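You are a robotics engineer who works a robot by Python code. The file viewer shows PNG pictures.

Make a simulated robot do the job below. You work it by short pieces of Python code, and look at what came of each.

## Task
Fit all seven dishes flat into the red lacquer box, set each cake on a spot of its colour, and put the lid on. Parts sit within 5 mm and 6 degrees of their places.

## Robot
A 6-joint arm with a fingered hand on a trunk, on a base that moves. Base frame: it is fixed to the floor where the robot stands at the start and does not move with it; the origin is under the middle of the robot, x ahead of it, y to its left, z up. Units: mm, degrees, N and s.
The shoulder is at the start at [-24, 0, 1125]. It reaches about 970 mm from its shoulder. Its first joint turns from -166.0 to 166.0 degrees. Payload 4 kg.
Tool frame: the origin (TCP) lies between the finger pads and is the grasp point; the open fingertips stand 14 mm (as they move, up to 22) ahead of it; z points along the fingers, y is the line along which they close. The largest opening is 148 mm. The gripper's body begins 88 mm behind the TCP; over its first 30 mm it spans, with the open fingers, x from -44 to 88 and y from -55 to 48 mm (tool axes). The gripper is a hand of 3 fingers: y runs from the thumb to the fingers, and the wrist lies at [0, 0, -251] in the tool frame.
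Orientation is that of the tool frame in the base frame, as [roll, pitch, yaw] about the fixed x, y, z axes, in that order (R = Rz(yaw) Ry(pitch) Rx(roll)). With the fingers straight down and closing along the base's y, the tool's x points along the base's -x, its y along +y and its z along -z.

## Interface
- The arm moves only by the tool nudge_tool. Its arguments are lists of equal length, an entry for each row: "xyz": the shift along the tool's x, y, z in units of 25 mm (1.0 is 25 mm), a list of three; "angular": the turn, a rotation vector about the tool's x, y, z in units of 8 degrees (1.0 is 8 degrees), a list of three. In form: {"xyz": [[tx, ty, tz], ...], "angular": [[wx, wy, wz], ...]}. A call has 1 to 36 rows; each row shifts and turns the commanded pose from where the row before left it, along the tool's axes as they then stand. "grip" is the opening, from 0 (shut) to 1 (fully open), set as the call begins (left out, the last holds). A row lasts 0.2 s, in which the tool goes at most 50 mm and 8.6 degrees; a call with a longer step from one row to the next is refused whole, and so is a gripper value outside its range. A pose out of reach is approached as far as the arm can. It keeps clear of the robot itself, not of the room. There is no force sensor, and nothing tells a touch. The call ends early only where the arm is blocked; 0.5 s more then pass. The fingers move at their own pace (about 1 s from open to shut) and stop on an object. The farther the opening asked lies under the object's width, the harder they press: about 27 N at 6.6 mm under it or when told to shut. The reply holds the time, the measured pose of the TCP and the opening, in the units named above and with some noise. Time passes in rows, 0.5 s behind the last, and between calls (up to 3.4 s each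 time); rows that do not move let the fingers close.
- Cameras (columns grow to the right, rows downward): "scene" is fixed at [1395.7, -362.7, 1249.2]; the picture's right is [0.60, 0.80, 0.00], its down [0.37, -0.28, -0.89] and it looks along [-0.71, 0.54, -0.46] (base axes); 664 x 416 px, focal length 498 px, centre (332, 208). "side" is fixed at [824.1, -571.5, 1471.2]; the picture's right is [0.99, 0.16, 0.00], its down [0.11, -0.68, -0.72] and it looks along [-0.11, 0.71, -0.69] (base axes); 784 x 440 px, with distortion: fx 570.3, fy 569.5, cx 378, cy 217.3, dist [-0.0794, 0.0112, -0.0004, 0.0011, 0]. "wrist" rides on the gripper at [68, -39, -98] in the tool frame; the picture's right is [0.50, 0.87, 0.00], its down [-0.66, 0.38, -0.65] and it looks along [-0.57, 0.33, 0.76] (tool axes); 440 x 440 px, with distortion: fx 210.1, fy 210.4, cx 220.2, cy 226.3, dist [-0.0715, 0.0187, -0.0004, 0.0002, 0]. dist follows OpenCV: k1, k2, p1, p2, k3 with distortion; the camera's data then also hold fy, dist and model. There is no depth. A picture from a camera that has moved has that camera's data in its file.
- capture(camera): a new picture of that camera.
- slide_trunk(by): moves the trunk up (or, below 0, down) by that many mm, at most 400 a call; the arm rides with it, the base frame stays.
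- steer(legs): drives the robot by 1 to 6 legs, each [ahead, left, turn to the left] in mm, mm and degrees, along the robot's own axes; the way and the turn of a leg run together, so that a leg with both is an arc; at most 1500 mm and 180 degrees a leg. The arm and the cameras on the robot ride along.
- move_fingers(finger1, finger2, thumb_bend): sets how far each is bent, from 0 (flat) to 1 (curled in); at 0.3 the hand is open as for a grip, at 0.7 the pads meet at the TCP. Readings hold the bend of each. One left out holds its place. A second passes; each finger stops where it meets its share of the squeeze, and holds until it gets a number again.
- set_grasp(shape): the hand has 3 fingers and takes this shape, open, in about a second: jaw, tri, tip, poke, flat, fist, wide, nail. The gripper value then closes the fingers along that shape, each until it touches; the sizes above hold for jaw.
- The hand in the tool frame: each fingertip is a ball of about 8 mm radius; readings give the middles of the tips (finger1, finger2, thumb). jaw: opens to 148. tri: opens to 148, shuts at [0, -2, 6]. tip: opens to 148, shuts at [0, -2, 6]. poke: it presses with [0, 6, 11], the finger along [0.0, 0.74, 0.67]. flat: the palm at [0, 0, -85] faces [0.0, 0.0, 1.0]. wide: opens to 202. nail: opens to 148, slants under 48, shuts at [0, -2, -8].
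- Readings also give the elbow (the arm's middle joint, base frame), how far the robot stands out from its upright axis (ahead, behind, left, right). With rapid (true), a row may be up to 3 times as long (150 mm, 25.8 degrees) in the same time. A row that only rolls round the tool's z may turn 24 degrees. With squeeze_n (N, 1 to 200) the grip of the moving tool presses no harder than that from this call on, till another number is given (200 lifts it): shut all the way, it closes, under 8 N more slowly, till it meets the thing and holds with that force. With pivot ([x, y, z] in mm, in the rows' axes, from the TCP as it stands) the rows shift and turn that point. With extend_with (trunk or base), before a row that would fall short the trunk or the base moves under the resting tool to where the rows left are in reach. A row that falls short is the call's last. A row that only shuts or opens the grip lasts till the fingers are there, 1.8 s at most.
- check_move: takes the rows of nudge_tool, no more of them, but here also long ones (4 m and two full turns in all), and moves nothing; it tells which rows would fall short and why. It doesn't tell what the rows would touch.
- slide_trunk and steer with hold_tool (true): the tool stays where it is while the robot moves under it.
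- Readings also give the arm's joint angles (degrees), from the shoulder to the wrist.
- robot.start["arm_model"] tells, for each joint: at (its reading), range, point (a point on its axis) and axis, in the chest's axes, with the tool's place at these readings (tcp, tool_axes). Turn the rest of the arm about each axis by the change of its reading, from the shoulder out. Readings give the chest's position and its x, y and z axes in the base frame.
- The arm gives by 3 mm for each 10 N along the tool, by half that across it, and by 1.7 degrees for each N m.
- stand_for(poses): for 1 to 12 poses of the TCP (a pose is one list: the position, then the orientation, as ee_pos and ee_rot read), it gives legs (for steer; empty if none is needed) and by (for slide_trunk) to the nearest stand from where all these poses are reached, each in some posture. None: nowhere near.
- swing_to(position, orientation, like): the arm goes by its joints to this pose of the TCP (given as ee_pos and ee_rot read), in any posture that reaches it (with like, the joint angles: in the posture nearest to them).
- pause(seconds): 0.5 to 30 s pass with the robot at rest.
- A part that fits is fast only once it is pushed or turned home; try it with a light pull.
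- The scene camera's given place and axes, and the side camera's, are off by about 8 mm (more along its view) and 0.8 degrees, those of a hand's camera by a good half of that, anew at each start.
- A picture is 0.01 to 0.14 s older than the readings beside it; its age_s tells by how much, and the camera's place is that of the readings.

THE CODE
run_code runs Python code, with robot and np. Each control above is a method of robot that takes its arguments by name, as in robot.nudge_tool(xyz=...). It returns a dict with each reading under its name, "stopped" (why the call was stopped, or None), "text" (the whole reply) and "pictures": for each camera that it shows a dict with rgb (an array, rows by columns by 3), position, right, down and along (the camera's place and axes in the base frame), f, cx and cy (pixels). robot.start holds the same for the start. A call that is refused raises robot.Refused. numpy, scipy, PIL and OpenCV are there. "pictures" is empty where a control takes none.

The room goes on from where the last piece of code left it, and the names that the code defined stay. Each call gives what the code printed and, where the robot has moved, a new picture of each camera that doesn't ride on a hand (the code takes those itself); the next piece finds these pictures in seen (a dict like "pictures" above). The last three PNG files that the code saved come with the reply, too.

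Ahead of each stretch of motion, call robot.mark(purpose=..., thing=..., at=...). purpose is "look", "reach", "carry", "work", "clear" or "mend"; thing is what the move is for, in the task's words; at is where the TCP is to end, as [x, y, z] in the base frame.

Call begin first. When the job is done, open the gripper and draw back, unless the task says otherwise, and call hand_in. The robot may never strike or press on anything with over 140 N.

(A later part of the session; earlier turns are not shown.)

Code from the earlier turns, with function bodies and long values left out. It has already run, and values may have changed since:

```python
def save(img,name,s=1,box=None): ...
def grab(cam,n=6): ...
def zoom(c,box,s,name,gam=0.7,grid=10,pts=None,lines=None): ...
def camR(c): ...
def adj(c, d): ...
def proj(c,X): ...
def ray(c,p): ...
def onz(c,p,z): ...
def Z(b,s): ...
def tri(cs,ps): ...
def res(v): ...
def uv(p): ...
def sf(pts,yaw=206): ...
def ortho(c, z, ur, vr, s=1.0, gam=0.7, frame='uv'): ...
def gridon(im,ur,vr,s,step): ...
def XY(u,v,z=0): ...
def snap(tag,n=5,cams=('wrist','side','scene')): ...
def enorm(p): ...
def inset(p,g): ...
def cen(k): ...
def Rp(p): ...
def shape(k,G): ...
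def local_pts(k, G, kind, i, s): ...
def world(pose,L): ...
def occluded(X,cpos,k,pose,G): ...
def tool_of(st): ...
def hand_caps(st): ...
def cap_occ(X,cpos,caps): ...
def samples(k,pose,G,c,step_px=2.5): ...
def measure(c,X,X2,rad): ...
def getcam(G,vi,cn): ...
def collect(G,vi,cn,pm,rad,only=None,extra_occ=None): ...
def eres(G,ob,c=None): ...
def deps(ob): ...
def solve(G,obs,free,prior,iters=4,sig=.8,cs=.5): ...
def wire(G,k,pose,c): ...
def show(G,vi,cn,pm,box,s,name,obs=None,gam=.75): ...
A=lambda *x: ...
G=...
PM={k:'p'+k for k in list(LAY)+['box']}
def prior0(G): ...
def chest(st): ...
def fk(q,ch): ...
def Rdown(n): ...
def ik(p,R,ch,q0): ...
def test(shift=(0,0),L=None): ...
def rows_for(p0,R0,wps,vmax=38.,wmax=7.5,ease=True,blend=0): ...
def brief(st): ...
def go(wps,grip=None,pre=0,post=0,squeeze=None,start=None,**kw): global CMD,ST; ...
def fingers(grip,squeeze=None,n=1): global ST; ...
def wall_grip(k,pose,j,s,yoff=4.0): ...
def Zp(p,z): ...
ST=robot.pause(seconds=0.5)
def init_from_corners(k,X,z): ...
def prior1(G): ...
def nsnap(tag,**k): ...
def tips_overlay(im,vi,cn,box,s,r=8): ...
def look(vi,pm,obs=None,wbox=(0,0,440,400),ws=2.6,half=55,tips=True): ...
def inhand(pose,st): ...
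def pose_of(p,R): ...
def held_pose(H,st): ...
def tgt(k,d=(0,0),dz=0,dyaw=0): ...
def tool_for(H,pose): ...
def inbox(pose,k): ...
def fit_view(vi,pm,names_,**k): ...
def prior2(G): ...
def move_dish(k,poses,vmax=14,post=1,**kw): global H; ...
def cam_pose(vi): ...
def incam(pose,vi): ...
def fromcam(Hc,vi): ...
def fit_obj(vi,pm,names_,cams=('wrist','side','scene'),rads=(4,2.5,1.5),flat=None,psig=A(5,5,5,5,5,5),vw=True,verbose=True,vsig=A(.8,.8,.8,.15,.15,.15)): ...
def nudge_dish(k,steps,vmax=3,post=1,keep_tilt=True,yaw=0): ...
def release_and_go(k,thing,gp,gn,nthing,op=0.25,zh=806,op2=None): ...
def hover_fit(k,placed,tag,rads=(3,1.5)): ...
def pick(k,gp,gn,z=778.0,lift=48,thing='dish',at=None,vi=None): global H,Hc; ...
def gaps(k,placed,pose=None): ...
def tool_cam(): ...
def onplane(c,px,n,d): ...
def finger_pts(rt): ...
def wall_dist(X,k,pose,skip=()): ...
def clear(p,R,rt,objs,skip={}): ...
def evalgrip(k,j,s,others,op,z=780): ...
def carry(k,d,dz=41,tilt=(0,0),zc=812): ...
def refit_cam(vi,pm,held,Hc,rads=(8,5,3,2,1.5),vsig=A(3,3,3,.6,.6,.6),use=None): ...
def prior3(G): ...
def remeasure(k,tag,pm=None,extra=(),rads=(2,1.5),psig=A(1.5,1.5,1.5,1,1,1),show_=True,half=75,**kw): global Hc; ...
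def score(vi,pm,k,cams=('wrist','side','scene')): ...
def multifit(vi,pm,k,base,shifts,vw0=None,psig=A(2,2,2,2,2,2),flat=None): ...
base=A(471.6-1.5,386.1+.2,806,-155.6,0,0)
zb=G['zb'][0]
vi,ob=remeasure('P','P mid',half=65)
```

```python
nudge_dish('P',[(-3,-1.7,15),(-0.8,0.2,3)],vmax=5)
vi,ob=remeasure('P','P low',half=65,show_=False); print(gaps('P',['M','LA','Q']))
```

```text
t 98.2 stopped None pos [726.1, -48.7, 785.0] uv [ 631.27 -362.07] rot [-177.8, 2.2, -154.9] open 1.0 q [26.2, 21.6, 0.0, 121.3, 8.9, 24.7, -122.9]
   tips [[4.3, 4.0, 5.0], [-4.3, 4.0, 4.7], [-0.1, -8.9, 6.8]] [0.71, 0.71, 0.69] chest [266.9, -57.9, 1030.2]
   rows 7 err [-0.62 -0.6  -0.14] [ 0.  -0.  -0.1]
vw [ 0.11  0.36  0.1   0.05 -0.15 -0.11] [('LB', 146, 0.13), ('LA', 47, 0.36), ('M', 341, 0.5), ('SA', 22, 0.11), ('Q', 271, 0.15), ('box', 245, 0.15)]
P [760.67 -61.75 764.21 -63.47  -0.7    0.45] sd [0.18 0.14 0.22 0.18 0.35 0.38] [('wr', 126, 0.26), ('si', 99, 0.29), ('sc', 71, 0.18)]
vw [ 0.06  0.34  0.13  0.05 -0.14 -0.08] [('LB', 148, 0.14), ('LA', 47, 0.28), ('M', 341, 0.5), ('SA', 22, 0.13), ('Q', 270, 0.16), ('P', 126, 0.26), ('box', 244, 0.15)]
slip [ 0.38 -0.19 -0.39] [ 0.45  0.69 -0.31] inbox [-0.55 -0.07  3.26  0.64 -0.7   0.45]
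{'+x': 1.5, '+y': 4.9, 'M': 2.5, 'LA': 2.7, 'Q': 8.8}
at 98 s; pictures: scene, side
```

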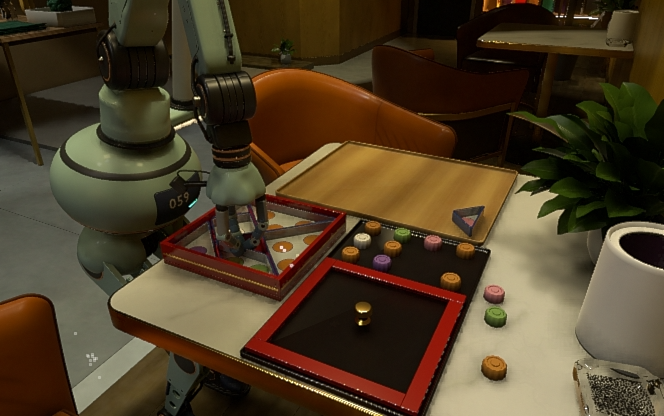

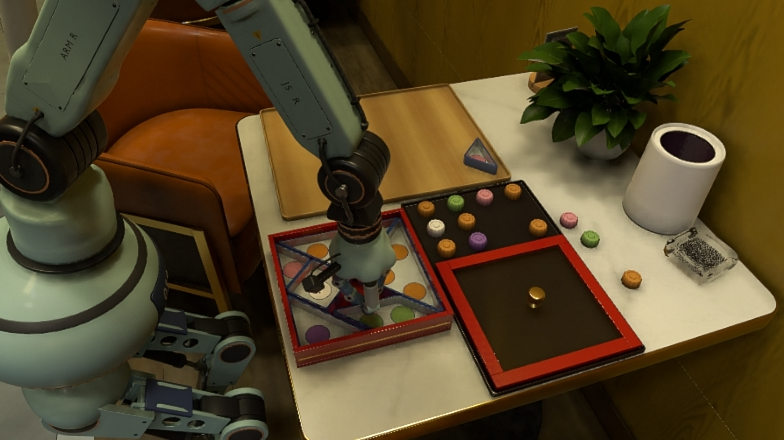

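```python
nudge_dish('P',[(1.3,1.0,0.0)],vmax=2,yaw=.35)
vi,ob=remeasure('P','P set',half=65); print(gaps('P',['M','LA','Q']))
```

```text
t 99.1 stopped None pos [727.2, -47.6, 780.9] uv [ 632.74 -361.57] rot [-177.8, 2.3, -154.9] open 1.0 q [26.2, 22.1, 0.0, 121.1, 9.1, 24.4, -123.2]
   tips [[4.3, 4.0, 5.0], [-4.3, 4.0, 4.7], [-0.1, -8.9, 6.8]] [0.71, 0.71, 0.69] chest [266.8, -57.9, 1030.2]
   rows 4 err [-0.74  2.12 -0.84] [ 0.04 -0.09  0.29]
vw [ 0.37  0.73 -0.7   0.21  0.03 -0.18] [('LB', 149, 0.14), ('LA', 53, 0.35), ('M', 346, 0.49), ('SA', 11, 0.07), ('Q', 266, 0.15), ('box', 236, 0.14)]
P [761.81 -62.31 761.35 -63.08  -0.32   0.12] sd [0.19 0.15 0.22 0.19 0.36 0.37] [('wr', 127, 0.29), ('si', 98, 0.25), ('sc', 58, 0.18)]
vw [ 0.35  0.67 -0.69  0.2   0.04 -0.16] [('LB', 149, 0.13), ('LA', 53, 0.3), ('M', 346, 0.48), ('SA', 11, 0.12), ('Q', 267, 0.16), ('P', 127, 0.29), ('box', 233, 0.15)]
slip [ 0.1   0.32 -0.02] [-0.45  0.25 -0.32] inbox [ 0.45  0.71  0.39  1.03 -0.32  0.12]
{'+x': 0.3, '+y': 4.0, 'M': 1.8, 'LA': 2.4, 'Q': 10.3}
at 99 s; pictures: scene, side, a.png, c.png
```

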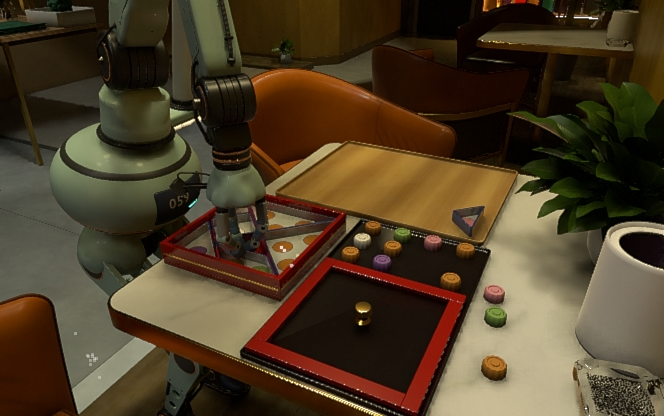

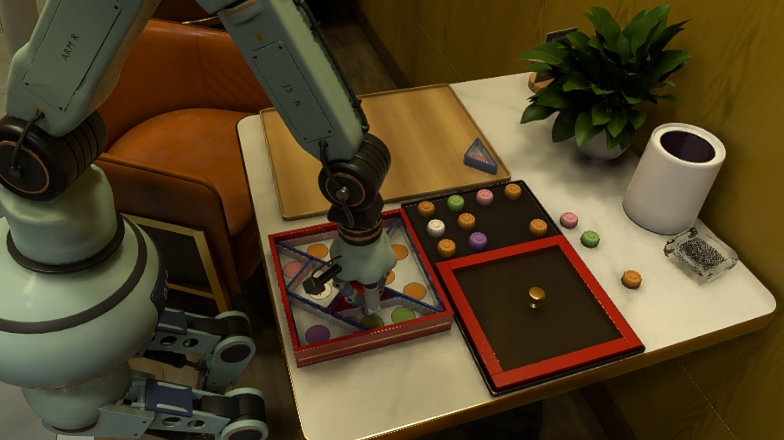

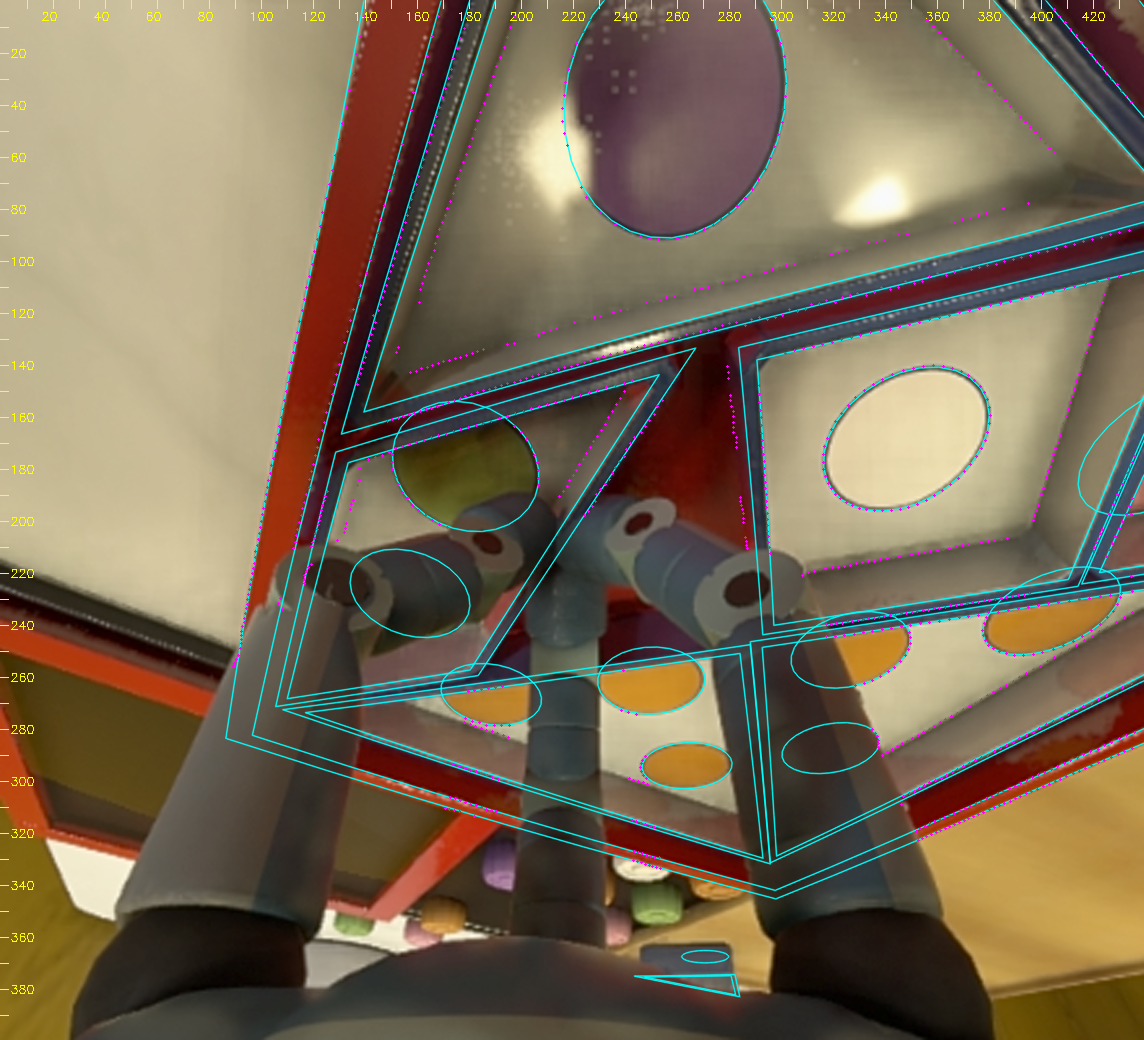

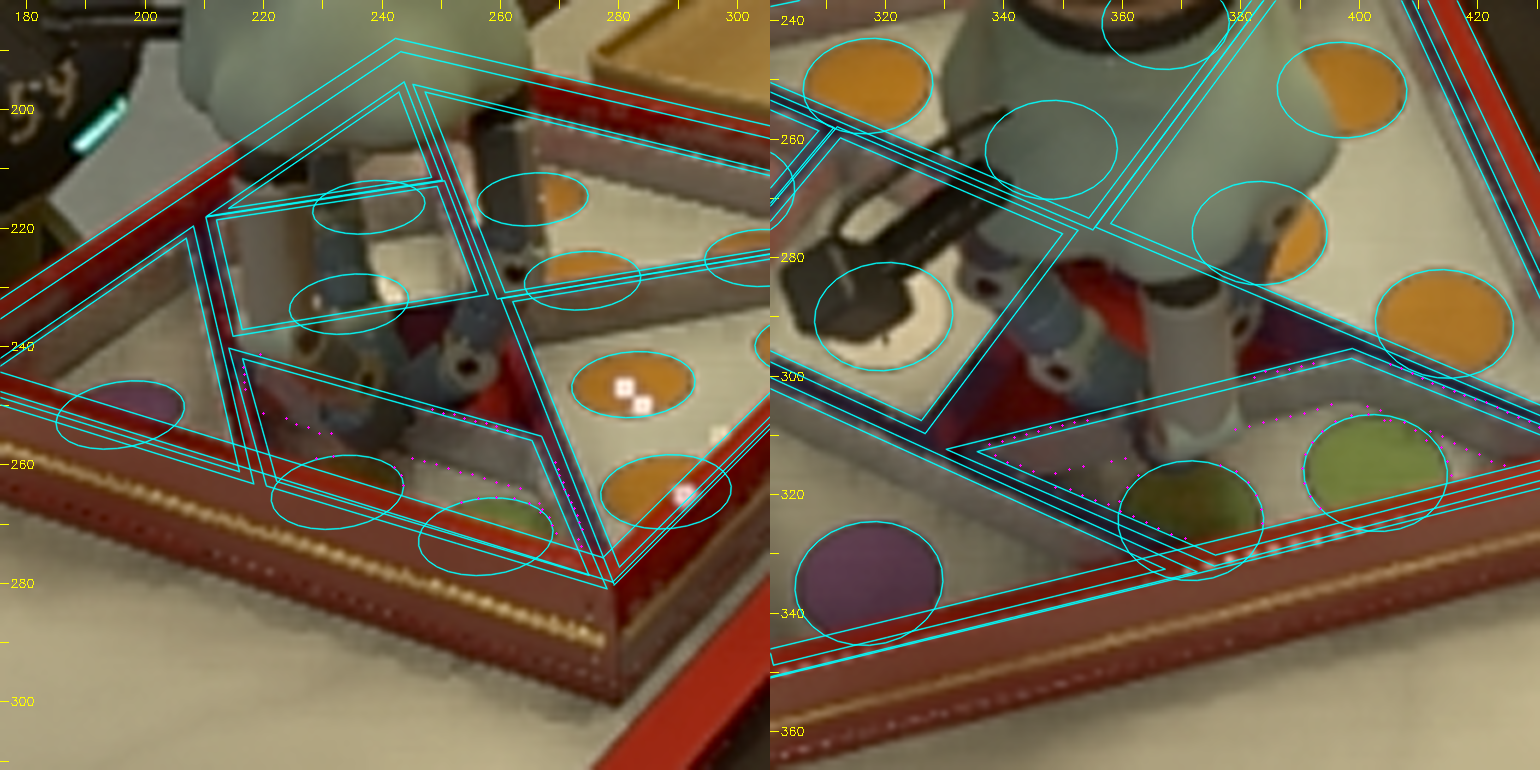

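```python
gp,gn=wall_grip('SB',G['pSB'],2,46,yoff=3.2); print(uv(gp),gn,np.round(ik(Zp(gp,780),Rdown(gn),chest(ST),[-9,60,0,40,0,70,-120])[0]))
release_and_go('P','parallelogram dish',gp,gn,'last small triangle dish',op=0.12)
vi,ob=hover_fit('SB',['M','LB','LA','SA','Q','P'],'SB hover')
```

```text
[936.55 -44.66] 133.56858100539984 [ -11.   60.    0.   39.   -2.   70. -123.]
t 100.3 stopped None pos [728.9, -47.8, 781.3] uv [ 634.18 -362.49] rot [-177.8, 2.3, -154.9] open 18.2 q [26.2, 22.2, 0.0, 121.2, 9.1, 24.2, -123.2]
   tips [[13.9, 9.3, 5.9], [-13.5, 8.7, 5.7], [-0.2, -17.1, 6.0]] [0.66, 0.65, 0.65] chest [266.8, -57.9, 1030.2]
t 104.0 stopped None pos [861.7, 369.9, 806.8] uv [936.64 -45.28] rot [-179.8, 0.1, -110.4] open 18.0 q [-10.7, 57.7, 0.0, 39.7, -2.2, 71.8, -122.6]
   tips [[13.9, 9.3, 5.9], [-13.5, 8.7, 5.7], [-0.2, -17.1, 6.0]] [0.66, 0.65, 0.65] chest [266.8, -58.0, 1030.2]
   rows 18 err [ 0.36 -0.52  0.8 ] [ 0.02 -0.22  0.03]
SB [880.8  355.3  758.19  24.51   0.     0.  ] sd [0.24 0.32 0.03 0.21 0.03 0.03] [('wr', 208, 0.15), ('si', 76, 0.12), ('sc', 90, 0.19)]
box [700.2    0.   752.21 -64.12  -0.02  -0.01] sd [0.09 0.09 0.03 0.05 0.03 0.03] [('si', 444, 0.1), ('sc', 495, 0.12)]
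M [ 663.58 -105.29  760.95  -64.21    0.     -0.  ] sd [0.24 0.2  0.03 0.23 0.03 0.03] [('si', 111, 0.12), ('sc', 59, 0.23)]
LB [672.81  59.37 760.95 -64.39  -0.    -0.  ] sd [0.17 0.15 0.03 0.15 0.03 0.03] [('si', 213, 0.17), ('sc', 171, 0.14)]
LA [758.12  30.99 760.95 -64.25  -0.     0.  ] sd [0.13 0.15 0.03 0.13 0.03 0.03] [('si', 227, 0.13), ('sc', 140, 0.13)]
SA [595.84  12.07 760.95 -64.03   0.    -0.  ] sd [0.27 0.33 0.03 0.5  0.03 0.03] [('si', 81, 0.29), ('sc', 59, 0.4)]
Q [647.94 -22.27 760.95 -64.39  -0.     0.  ] sd [0.2  0.2  0.03 0.49 0.03 0.03] [('si', 142, 0.37), ('sc', 80, 0.23)]
P [762.   -62.24 760.95 -63.27  -0.     0.  ] sd [0.25 0.14 0.03 0.22 0.03 0.03] [('si', 124, 0.2), ('sc', 91, 0.22)]
vw [-0.02  0.04 -1.47  0.06 -0.03 -0.03] [('SB', 208, 0.15)]
M inbox [ 0.93 -1.11  0.   -0.1   0.   -0.  ]
LB inbox [-0.91  1.27  0.   -0.27 -0.   -0.  ]
LA inbox [-2.6   1.18  0.01 -0.13 -0.    0.  ]
SA inbox [-1.39 -1.38  0.    0.09  0.   -0.  ]
Q inbox [-2.78 -1.72  0.   -0.27 -0.    0.  ]
P inbox [ 0.45  0.92  0.    0.84 -0.    0.  ]
at 104 s; pictures: scene, side, a.png, c.png
```

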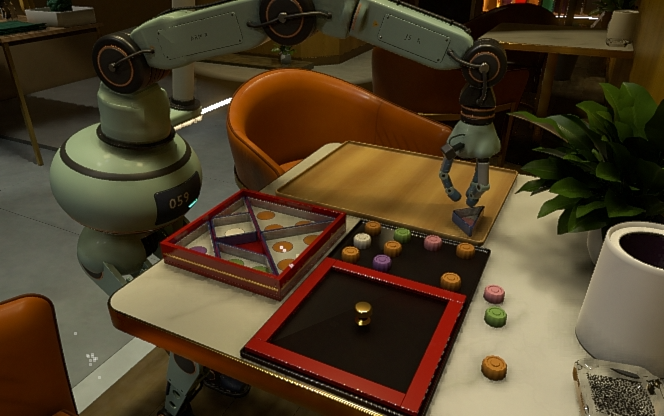

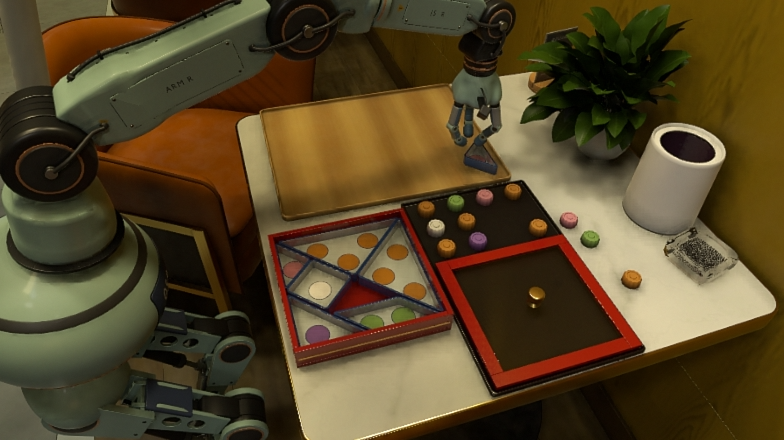

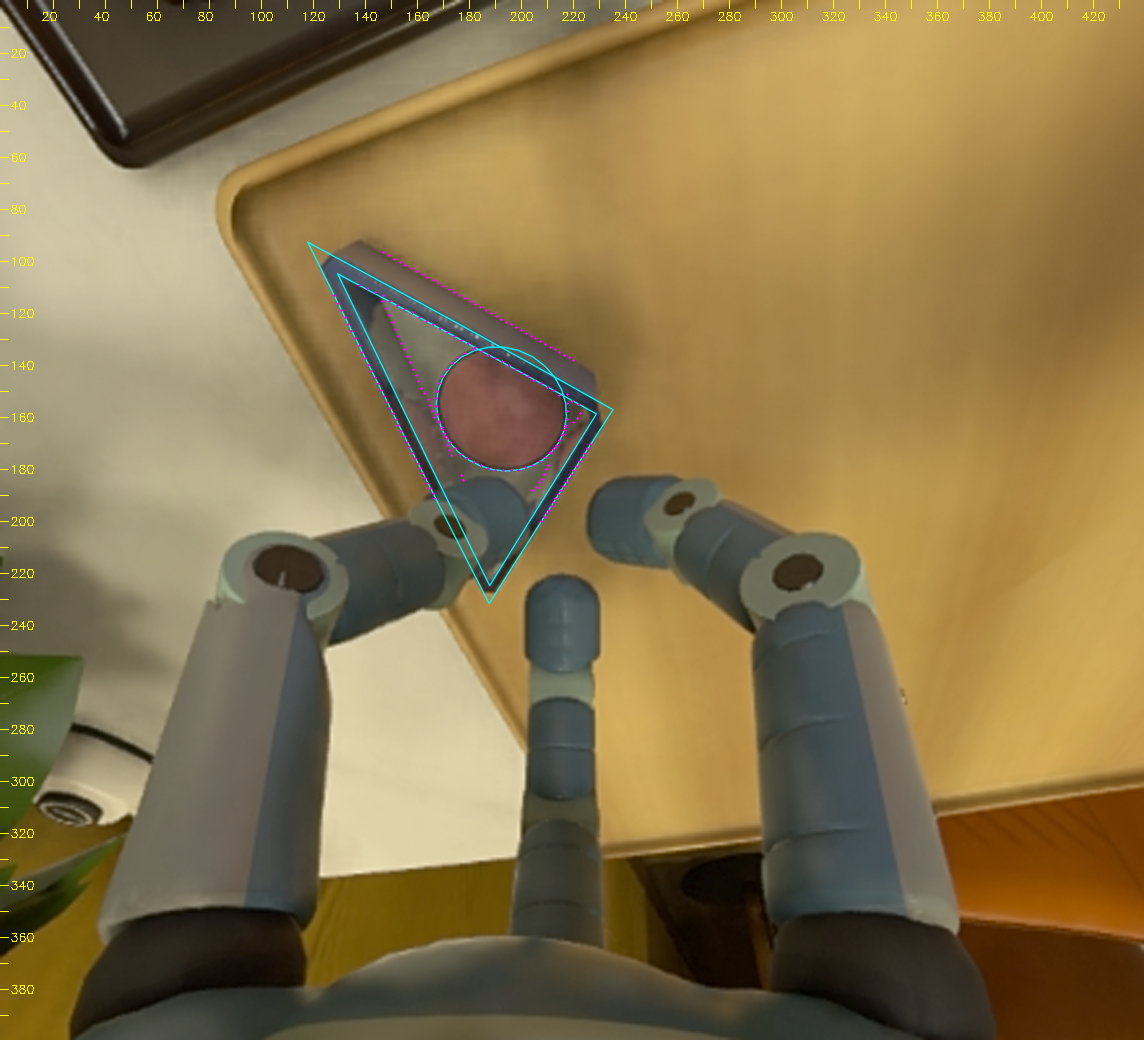

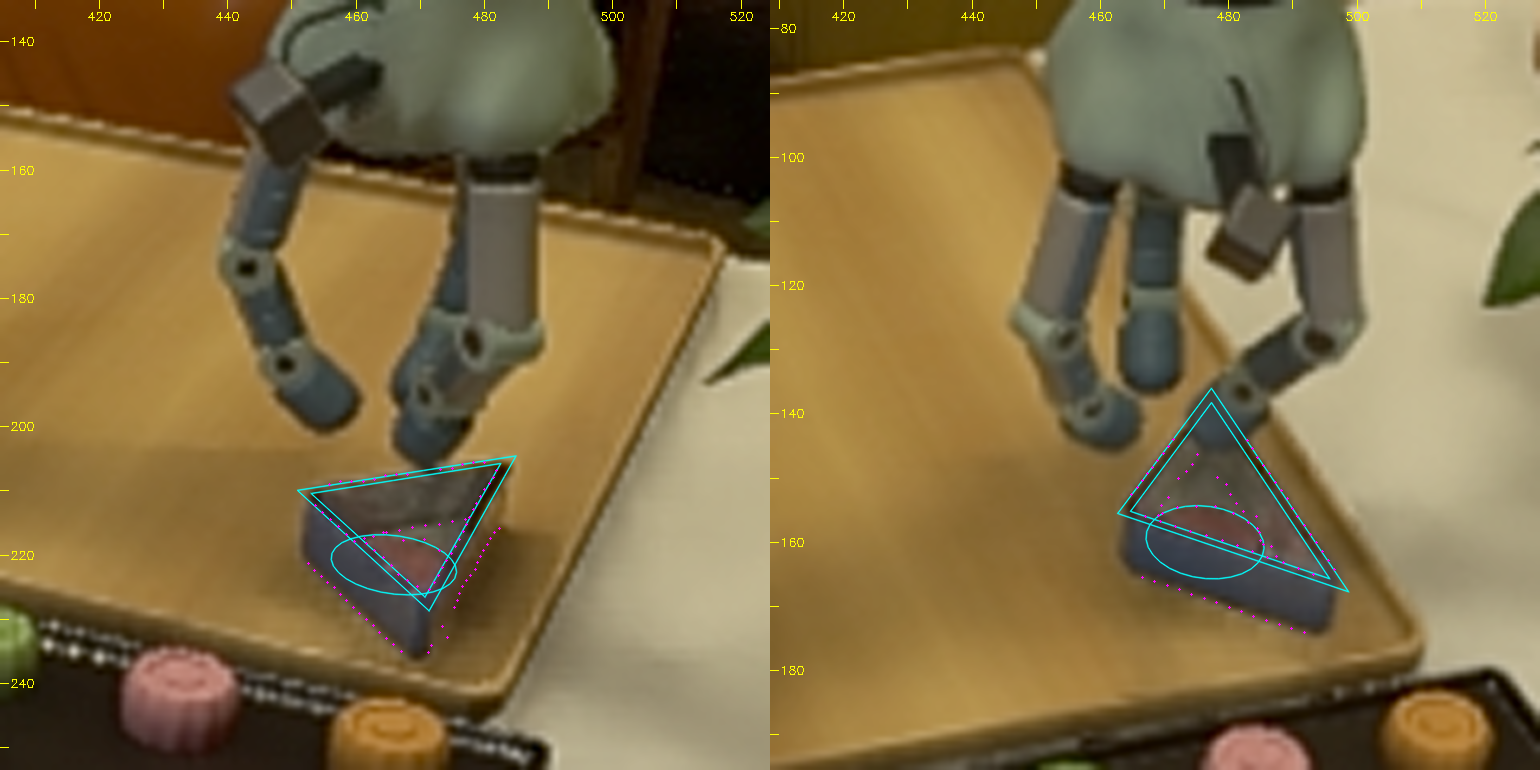

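```python
gp,gn=wall_grip('SB',G['pSB'],2,46,yoff=3.2)
go([(Zp(gp,779.0),Rdown(gn))],vmax=12,start=tool_of(ST),post=1)
assert 777<ST['ee_pos'][2]<780.8
fingers(0.0,n=3)
v=nsnap('SB grip',n=3)
multifit(v,PM,'SB',G['pSB'].copy(),[(0,0,0),(1.5,0,0),(0,1.5,0),(-1.5,0,0),(0,-1.5,0)],vw0=A(0,0,-1,0,0,0),psig=A(2,2,.7,2,1,1))
Hc=incam(G['pSB'],v); print(inhand(G['pSB'],ST)[0])
robot.mark(purpose='carry',thing='last small triangle dish',at=XY(650,-327,791).tolist())
p,R=tool_of(ST); go([(p+[0,0,48],R)],vmax=16,start=(p,R),post=1)
vi,ob=remeasure('SB','SB lifted',rads=(3,2,1.5),psig=A(2,2,2,2,2,2),half=45)
```

```text
t 105.2 stopped None pos [860.7, 371.7, 777.7] uv [936.53 -43.22] rot [179.7, 0.2, -110.4] open 18.0 q [-10.5, 59.8, 0.0, 39.9, -1.7, 69.6, -122.8]
   tips [[13.9, 9.3, 5.9], [-13.5, 8.7, 5.7], [-0.2, -17.1, 6.0]] [0.66, 0.65, 0.65] chest [266.9, -57.9, 1030.2]
   rows 5 err [-0.38  1.   -1.3 ] [0.29 0.21 0.09]
t 106.6 stopped None pos [860.5, 371.6, 777.4] uv [936.31 -43.23] rot [179.6, 0.3, -110.5] open 2.3 q [-10.5, 59.8, 0.0, 40.0, -1.6, 69.6, -122.8]
   tips [[6.4, 4.9, 3.9], [-5.0, 4.5, 4.8], [-0.4, -8.9, 3.9]] [0.71, 0.71, 0.69] chest [266.8, -57.8, 1030.2]
(0, 0, 0) 200 [879.43 357.29 756.82  24.79  -0.28   1.24]
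(1.5, 0, 0) 144 [880.85 356.02 757.7   24.43   0.26   0.32]
(0, 1.5, 0) 153 [879.9  356.97 757.21  24.29   0.11   0.21]
(-1.5, 0, 0) 202 [878.52 356.92 757.35  24.97  -0.24   1.43]
(0, -1.5, 0) 156 [880.24 355.79 757.8   25.63   0.67   1.68]
[  7.55 -22.16  19.86]
t 107.8 stopped None pos [859.8, 372.6, 825.0] uv [936.12 -42.02] rot [179.6, 0.3, -110.5] open 2.3 q [-10.7, 56.5, 0.0, 38.9, -1.6, 74.0, -122.7]
   tips [[6.4, 4.9, 3.9], [-5.0, 4.5, 4.8], [-0.4, -8.9, 3.9]] [0.71, 0.71, 0.69] chest [266.8, -57.9, 1030.2]
   rows 5 err [-0.7  1.  -0.4] [0. 0. 0.]
vw [0. 0. 0. 0. 0. 0.] []
SB [877.67 358.37 804.67  25.25   0.33   2.82] sd [0.42 0.66 0.42 0.3  0.32 0.56] [('wr', 186, 0.11), ('si', 56, 0.19), ('sc', 56, 0.26)]
vw [ 0.04  0.35  0.62 -0.01 -0.01 -0.01] [('SB', 186, 0.11)]
slip [-0.15 -0.26  0.61] [-0.74  1.1   0.55] inbox [-277.18  316.11   43.72   89.37    0.33    2.82]
at 108 s; pictures: scene, side, a.png, c.png
```

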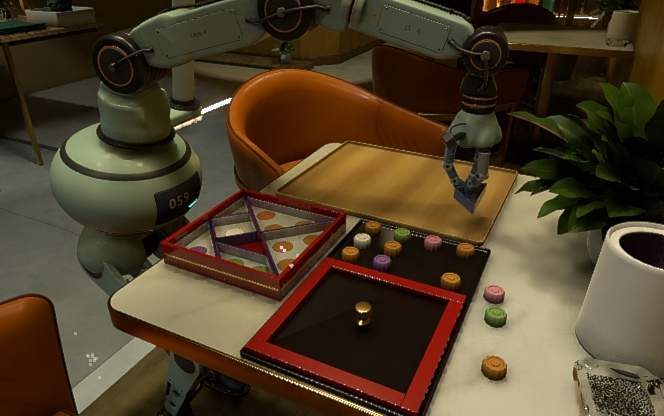

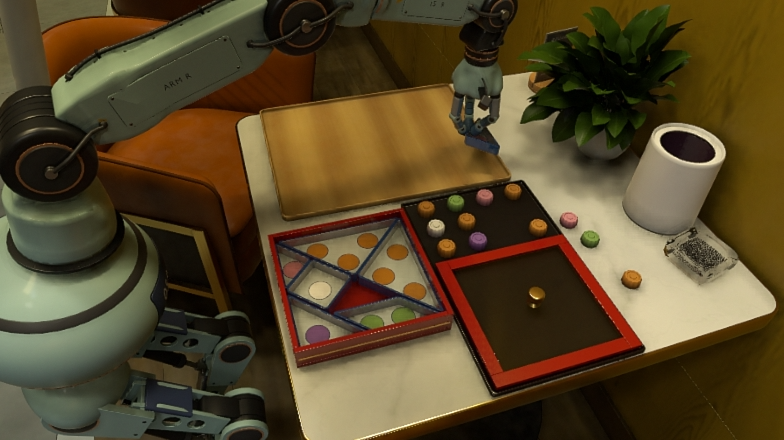

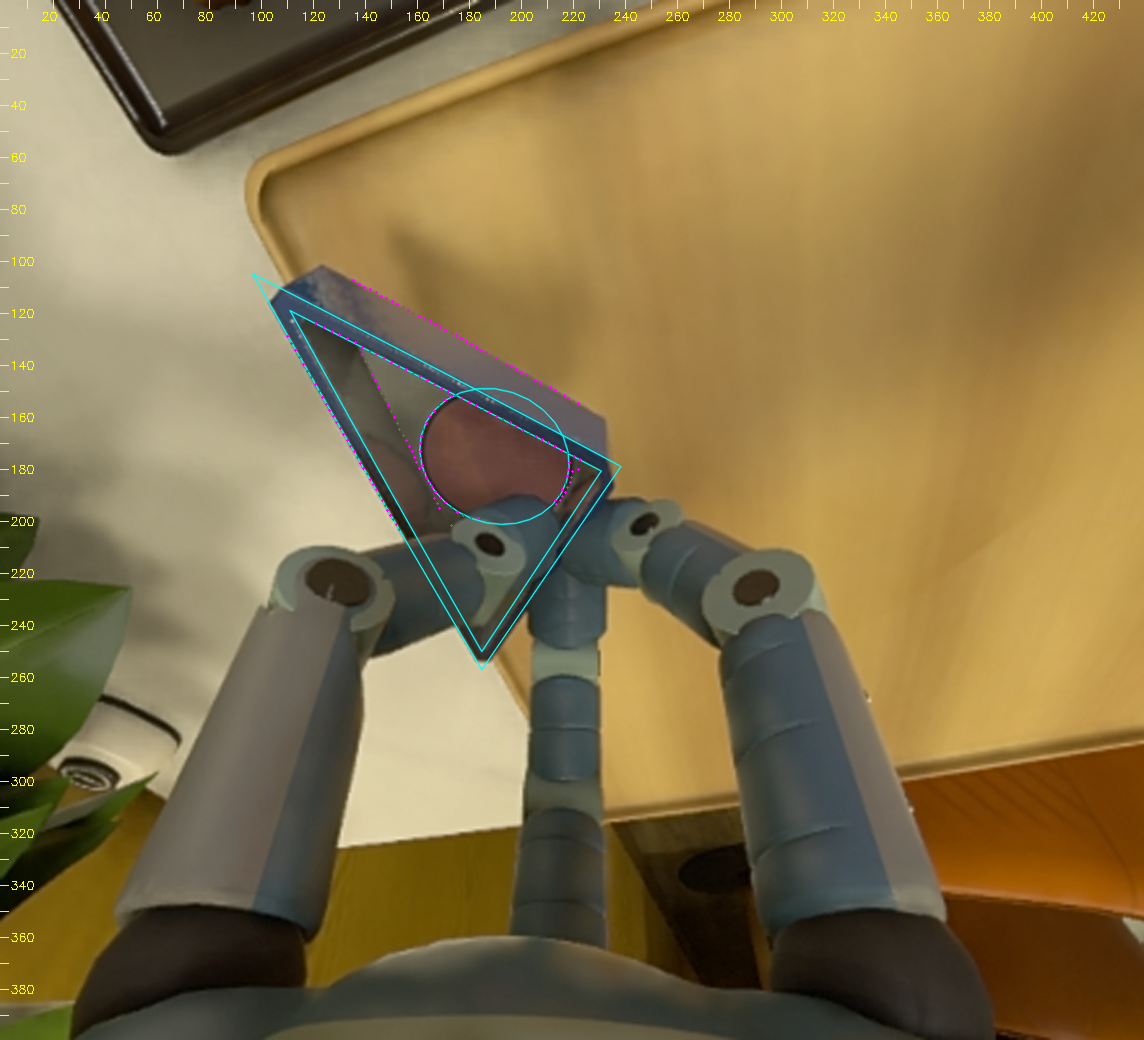

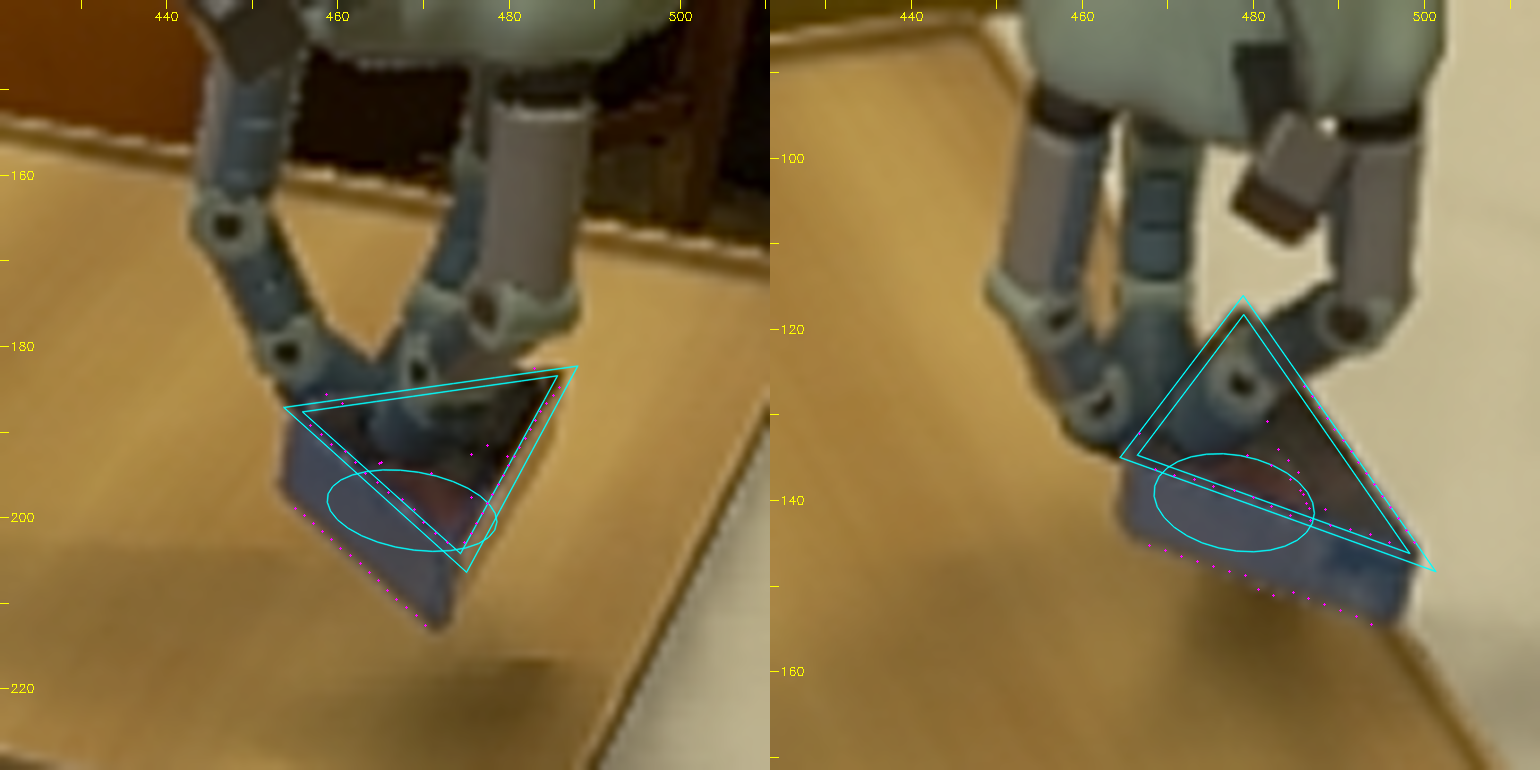

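```python
G['pLB']=tgt('LB',(-1.0,1.5),dyaw=-.15)
best=max(((min(gaps('SB',['LA','Q','P'],tgt('SB',(x,y))).values()),x,y) for x in np.arange(-3,1,.25) for y in np.arange(-2,2,.25)));print(best)
dS=best[1:]
carry('SB',dS,dz=39,tilt=(1.2,0))
vi,ob=remeasure('SB','SB over box',half=55,rads=(3,2,1.5)); print(gaps('SB',['LA','Q','P','LB']))
```

```text
(3.0, np.float64(-1.5), np.float64(-0.25))
t 111.4 stopped None pos [727.8, -11.0, 822.5] uv [ 649.32 -328.93] rot [-178.4, 0.6, 159.9] open 2.5 q [21.3, 17.9, 0.0, 117.7, 3.8, 34.4, -68.2]
   tips [[4.3, 5.4, 4.4], [-5.1, 4.3, 5.0], [-0.4, -8.9, 3.9]] [0.71, 0.71, 0.69] chest [266.8, -57.9, 1030.2]
   rows 16 err [ 0.28 -1.84  2.81] [-0.36  0.1  -0.25]
vw [-1.2  -0.39 -0.47  0.05 -0.09  0.01] [('LB', 429, 0.14), ('LA', 165, 0.31), ('M', 173, 0.33), ('Q', 235, 0.43), ('P', 53, 0.29), ('box', 274, 0.2)]
SB [712.29 -30.32 802.94 -66.39   0.67   0.09] sd [0.11 0.09 0.15 0.18 0.36 0.22] [('wr', 196, 0.11), ('si', 82, 0.42), ('sc', 65, 0.31)]
vw [-1.19 -0.39 -0.47  0.05 -0.09  0.01] [('LB', 429, 0.14), ('LA', 162, 0.29), ('M', 172, 0.34), ('SB', 196, 0.11), ('Q', 234, 0.43), ('P', 55, 0.33), ('box', 273, 0.2)]
slip [ 0.4   0.41 -1.61] [ 0.16 -1.28  1.39] inbox [ 0.33 -2.36 41.99 -2.27  0.67  0.09]
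{'LA': 5.2, 'Q': 1.3, 'P': -0.8, 'LB': 5.4}
at 111 s; pictures: scene, side, a.png, c.png
```

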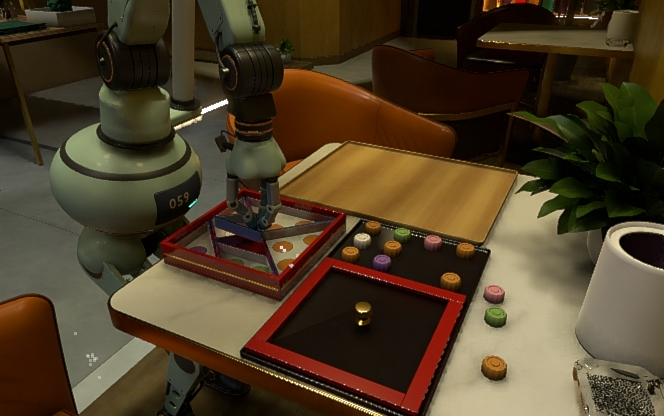

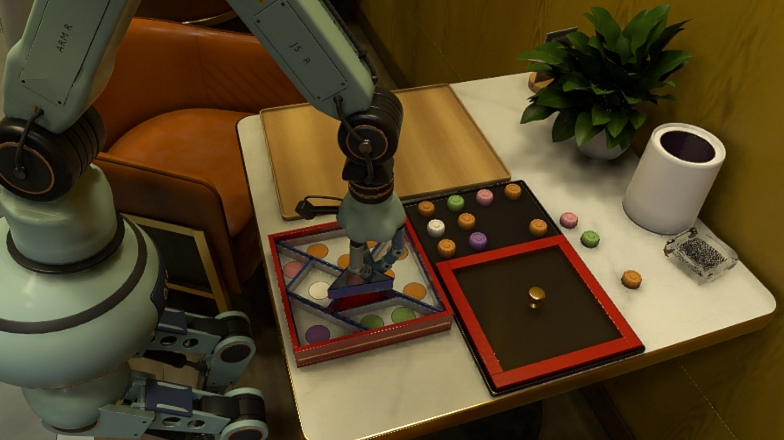

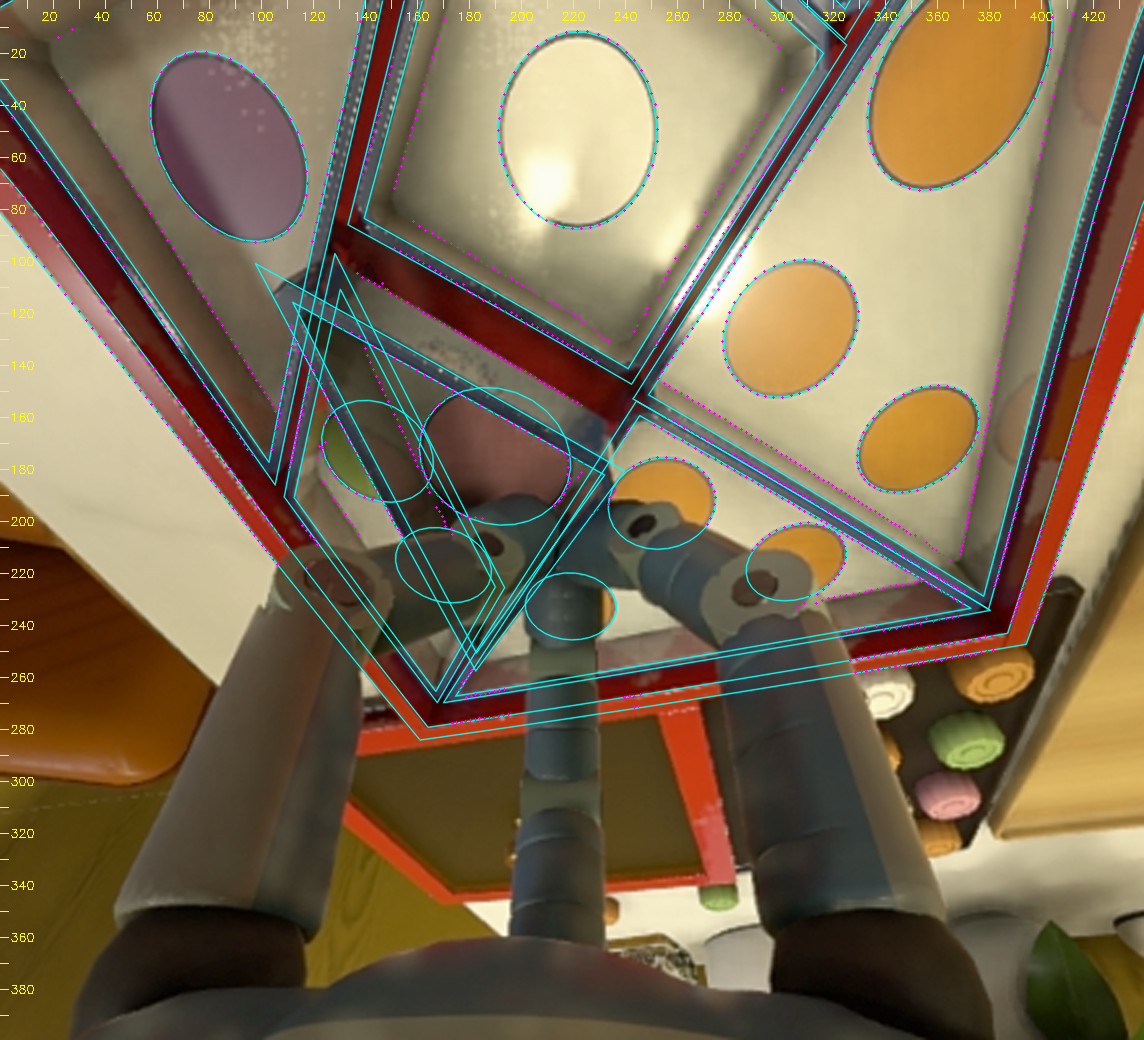

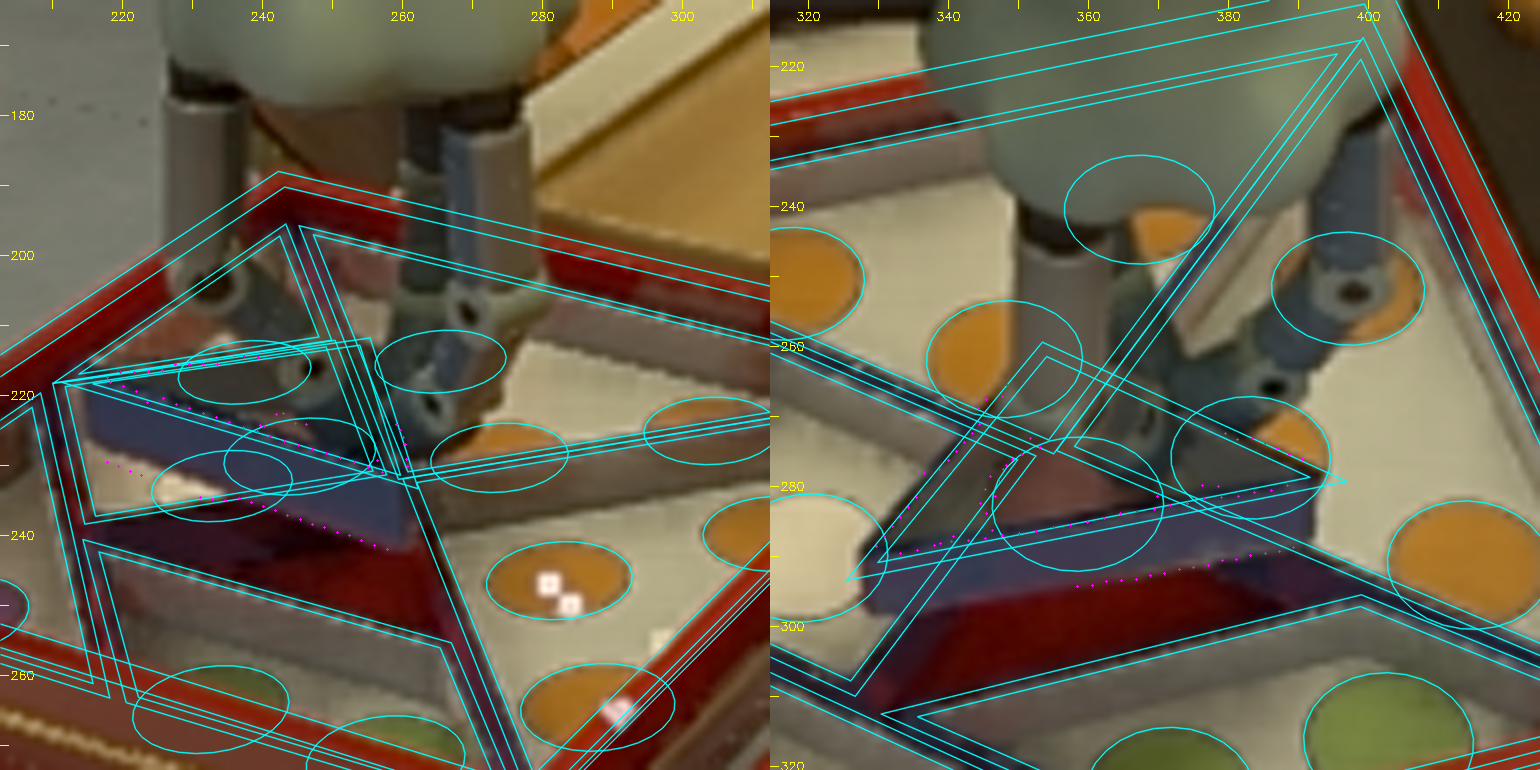

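```python
T=tgt('SB',dS,dz=25,dyaw=.3); T[4:]=G['pSB'][4:]
move_dish('SB',[T],vmax=6)
vi,ob=remeasure('SB','SB mid',half=55,rads=(3,2,1.5)); print(gaps('SB',['LA','Q','P','LB']), inhand(G['pSB'],ST)[0])
```

```text
t 112.9 stopped None pos [727.7, -6.9, 807.0] uv [ 651.03 -325.2 ] rot [-178.4, 0.6, 162.6] open 2.5 q [20.7, 19.8, 0.0, 118.0, 3.9, 32.2, -70.4]
   tips [[4.3, 5.4, 4.4], [-5.1, 4.3, 5.0], [-0.4, -8.9, 3.9]] [0.71, 0.71, 0.69] chest [266.8, -57.9, 1030.2]
   rows 5 err [-0.31  0.85  1.48] [-0.    0.03  0.13]
vw [-0.29  0.36 -0.46  0.05 -0.06  0.04] [('LB', 461, 0.15), ('LA', 156, 0.34), ('M', 172, 0.38), ('Q', 244, 0.37), ('P', 80, 0.23), ('box', 280, 0.22)]
SB [713.06 -27.03 787.55 -64.57   0.41   0.15] sd [0.12 0.09 0.15 0.18 0.36 0.23] [('wr', 197, 0.14), ('si', 80, 0.48), ('sc', 69, 0.46)]
vw [-0.28  0.37 -0.46  0.05 -0.06  0.03] [('LB', 461, 0.15), ('LA', 155, 0.33), ('M', 172, 0.38), ('SB', 197, 0.14), ('Q', 243, 0.36), ('P', 82, 0.26), ('box', 281, 0.23)]
slip [ 0.29  0.1  -0.42] [ 0.02 -0.81  0.44] inbox [-2.29 -0.23 26.61 -0.45  0.41  0.15]
{'LA': 2.5, 'Q': 2.5, 'P': 3.4, 'LB': 2.7} [  8.16 -23.04  20.01]
at 113 s; pictures: scene, side, a.png, c.png
```

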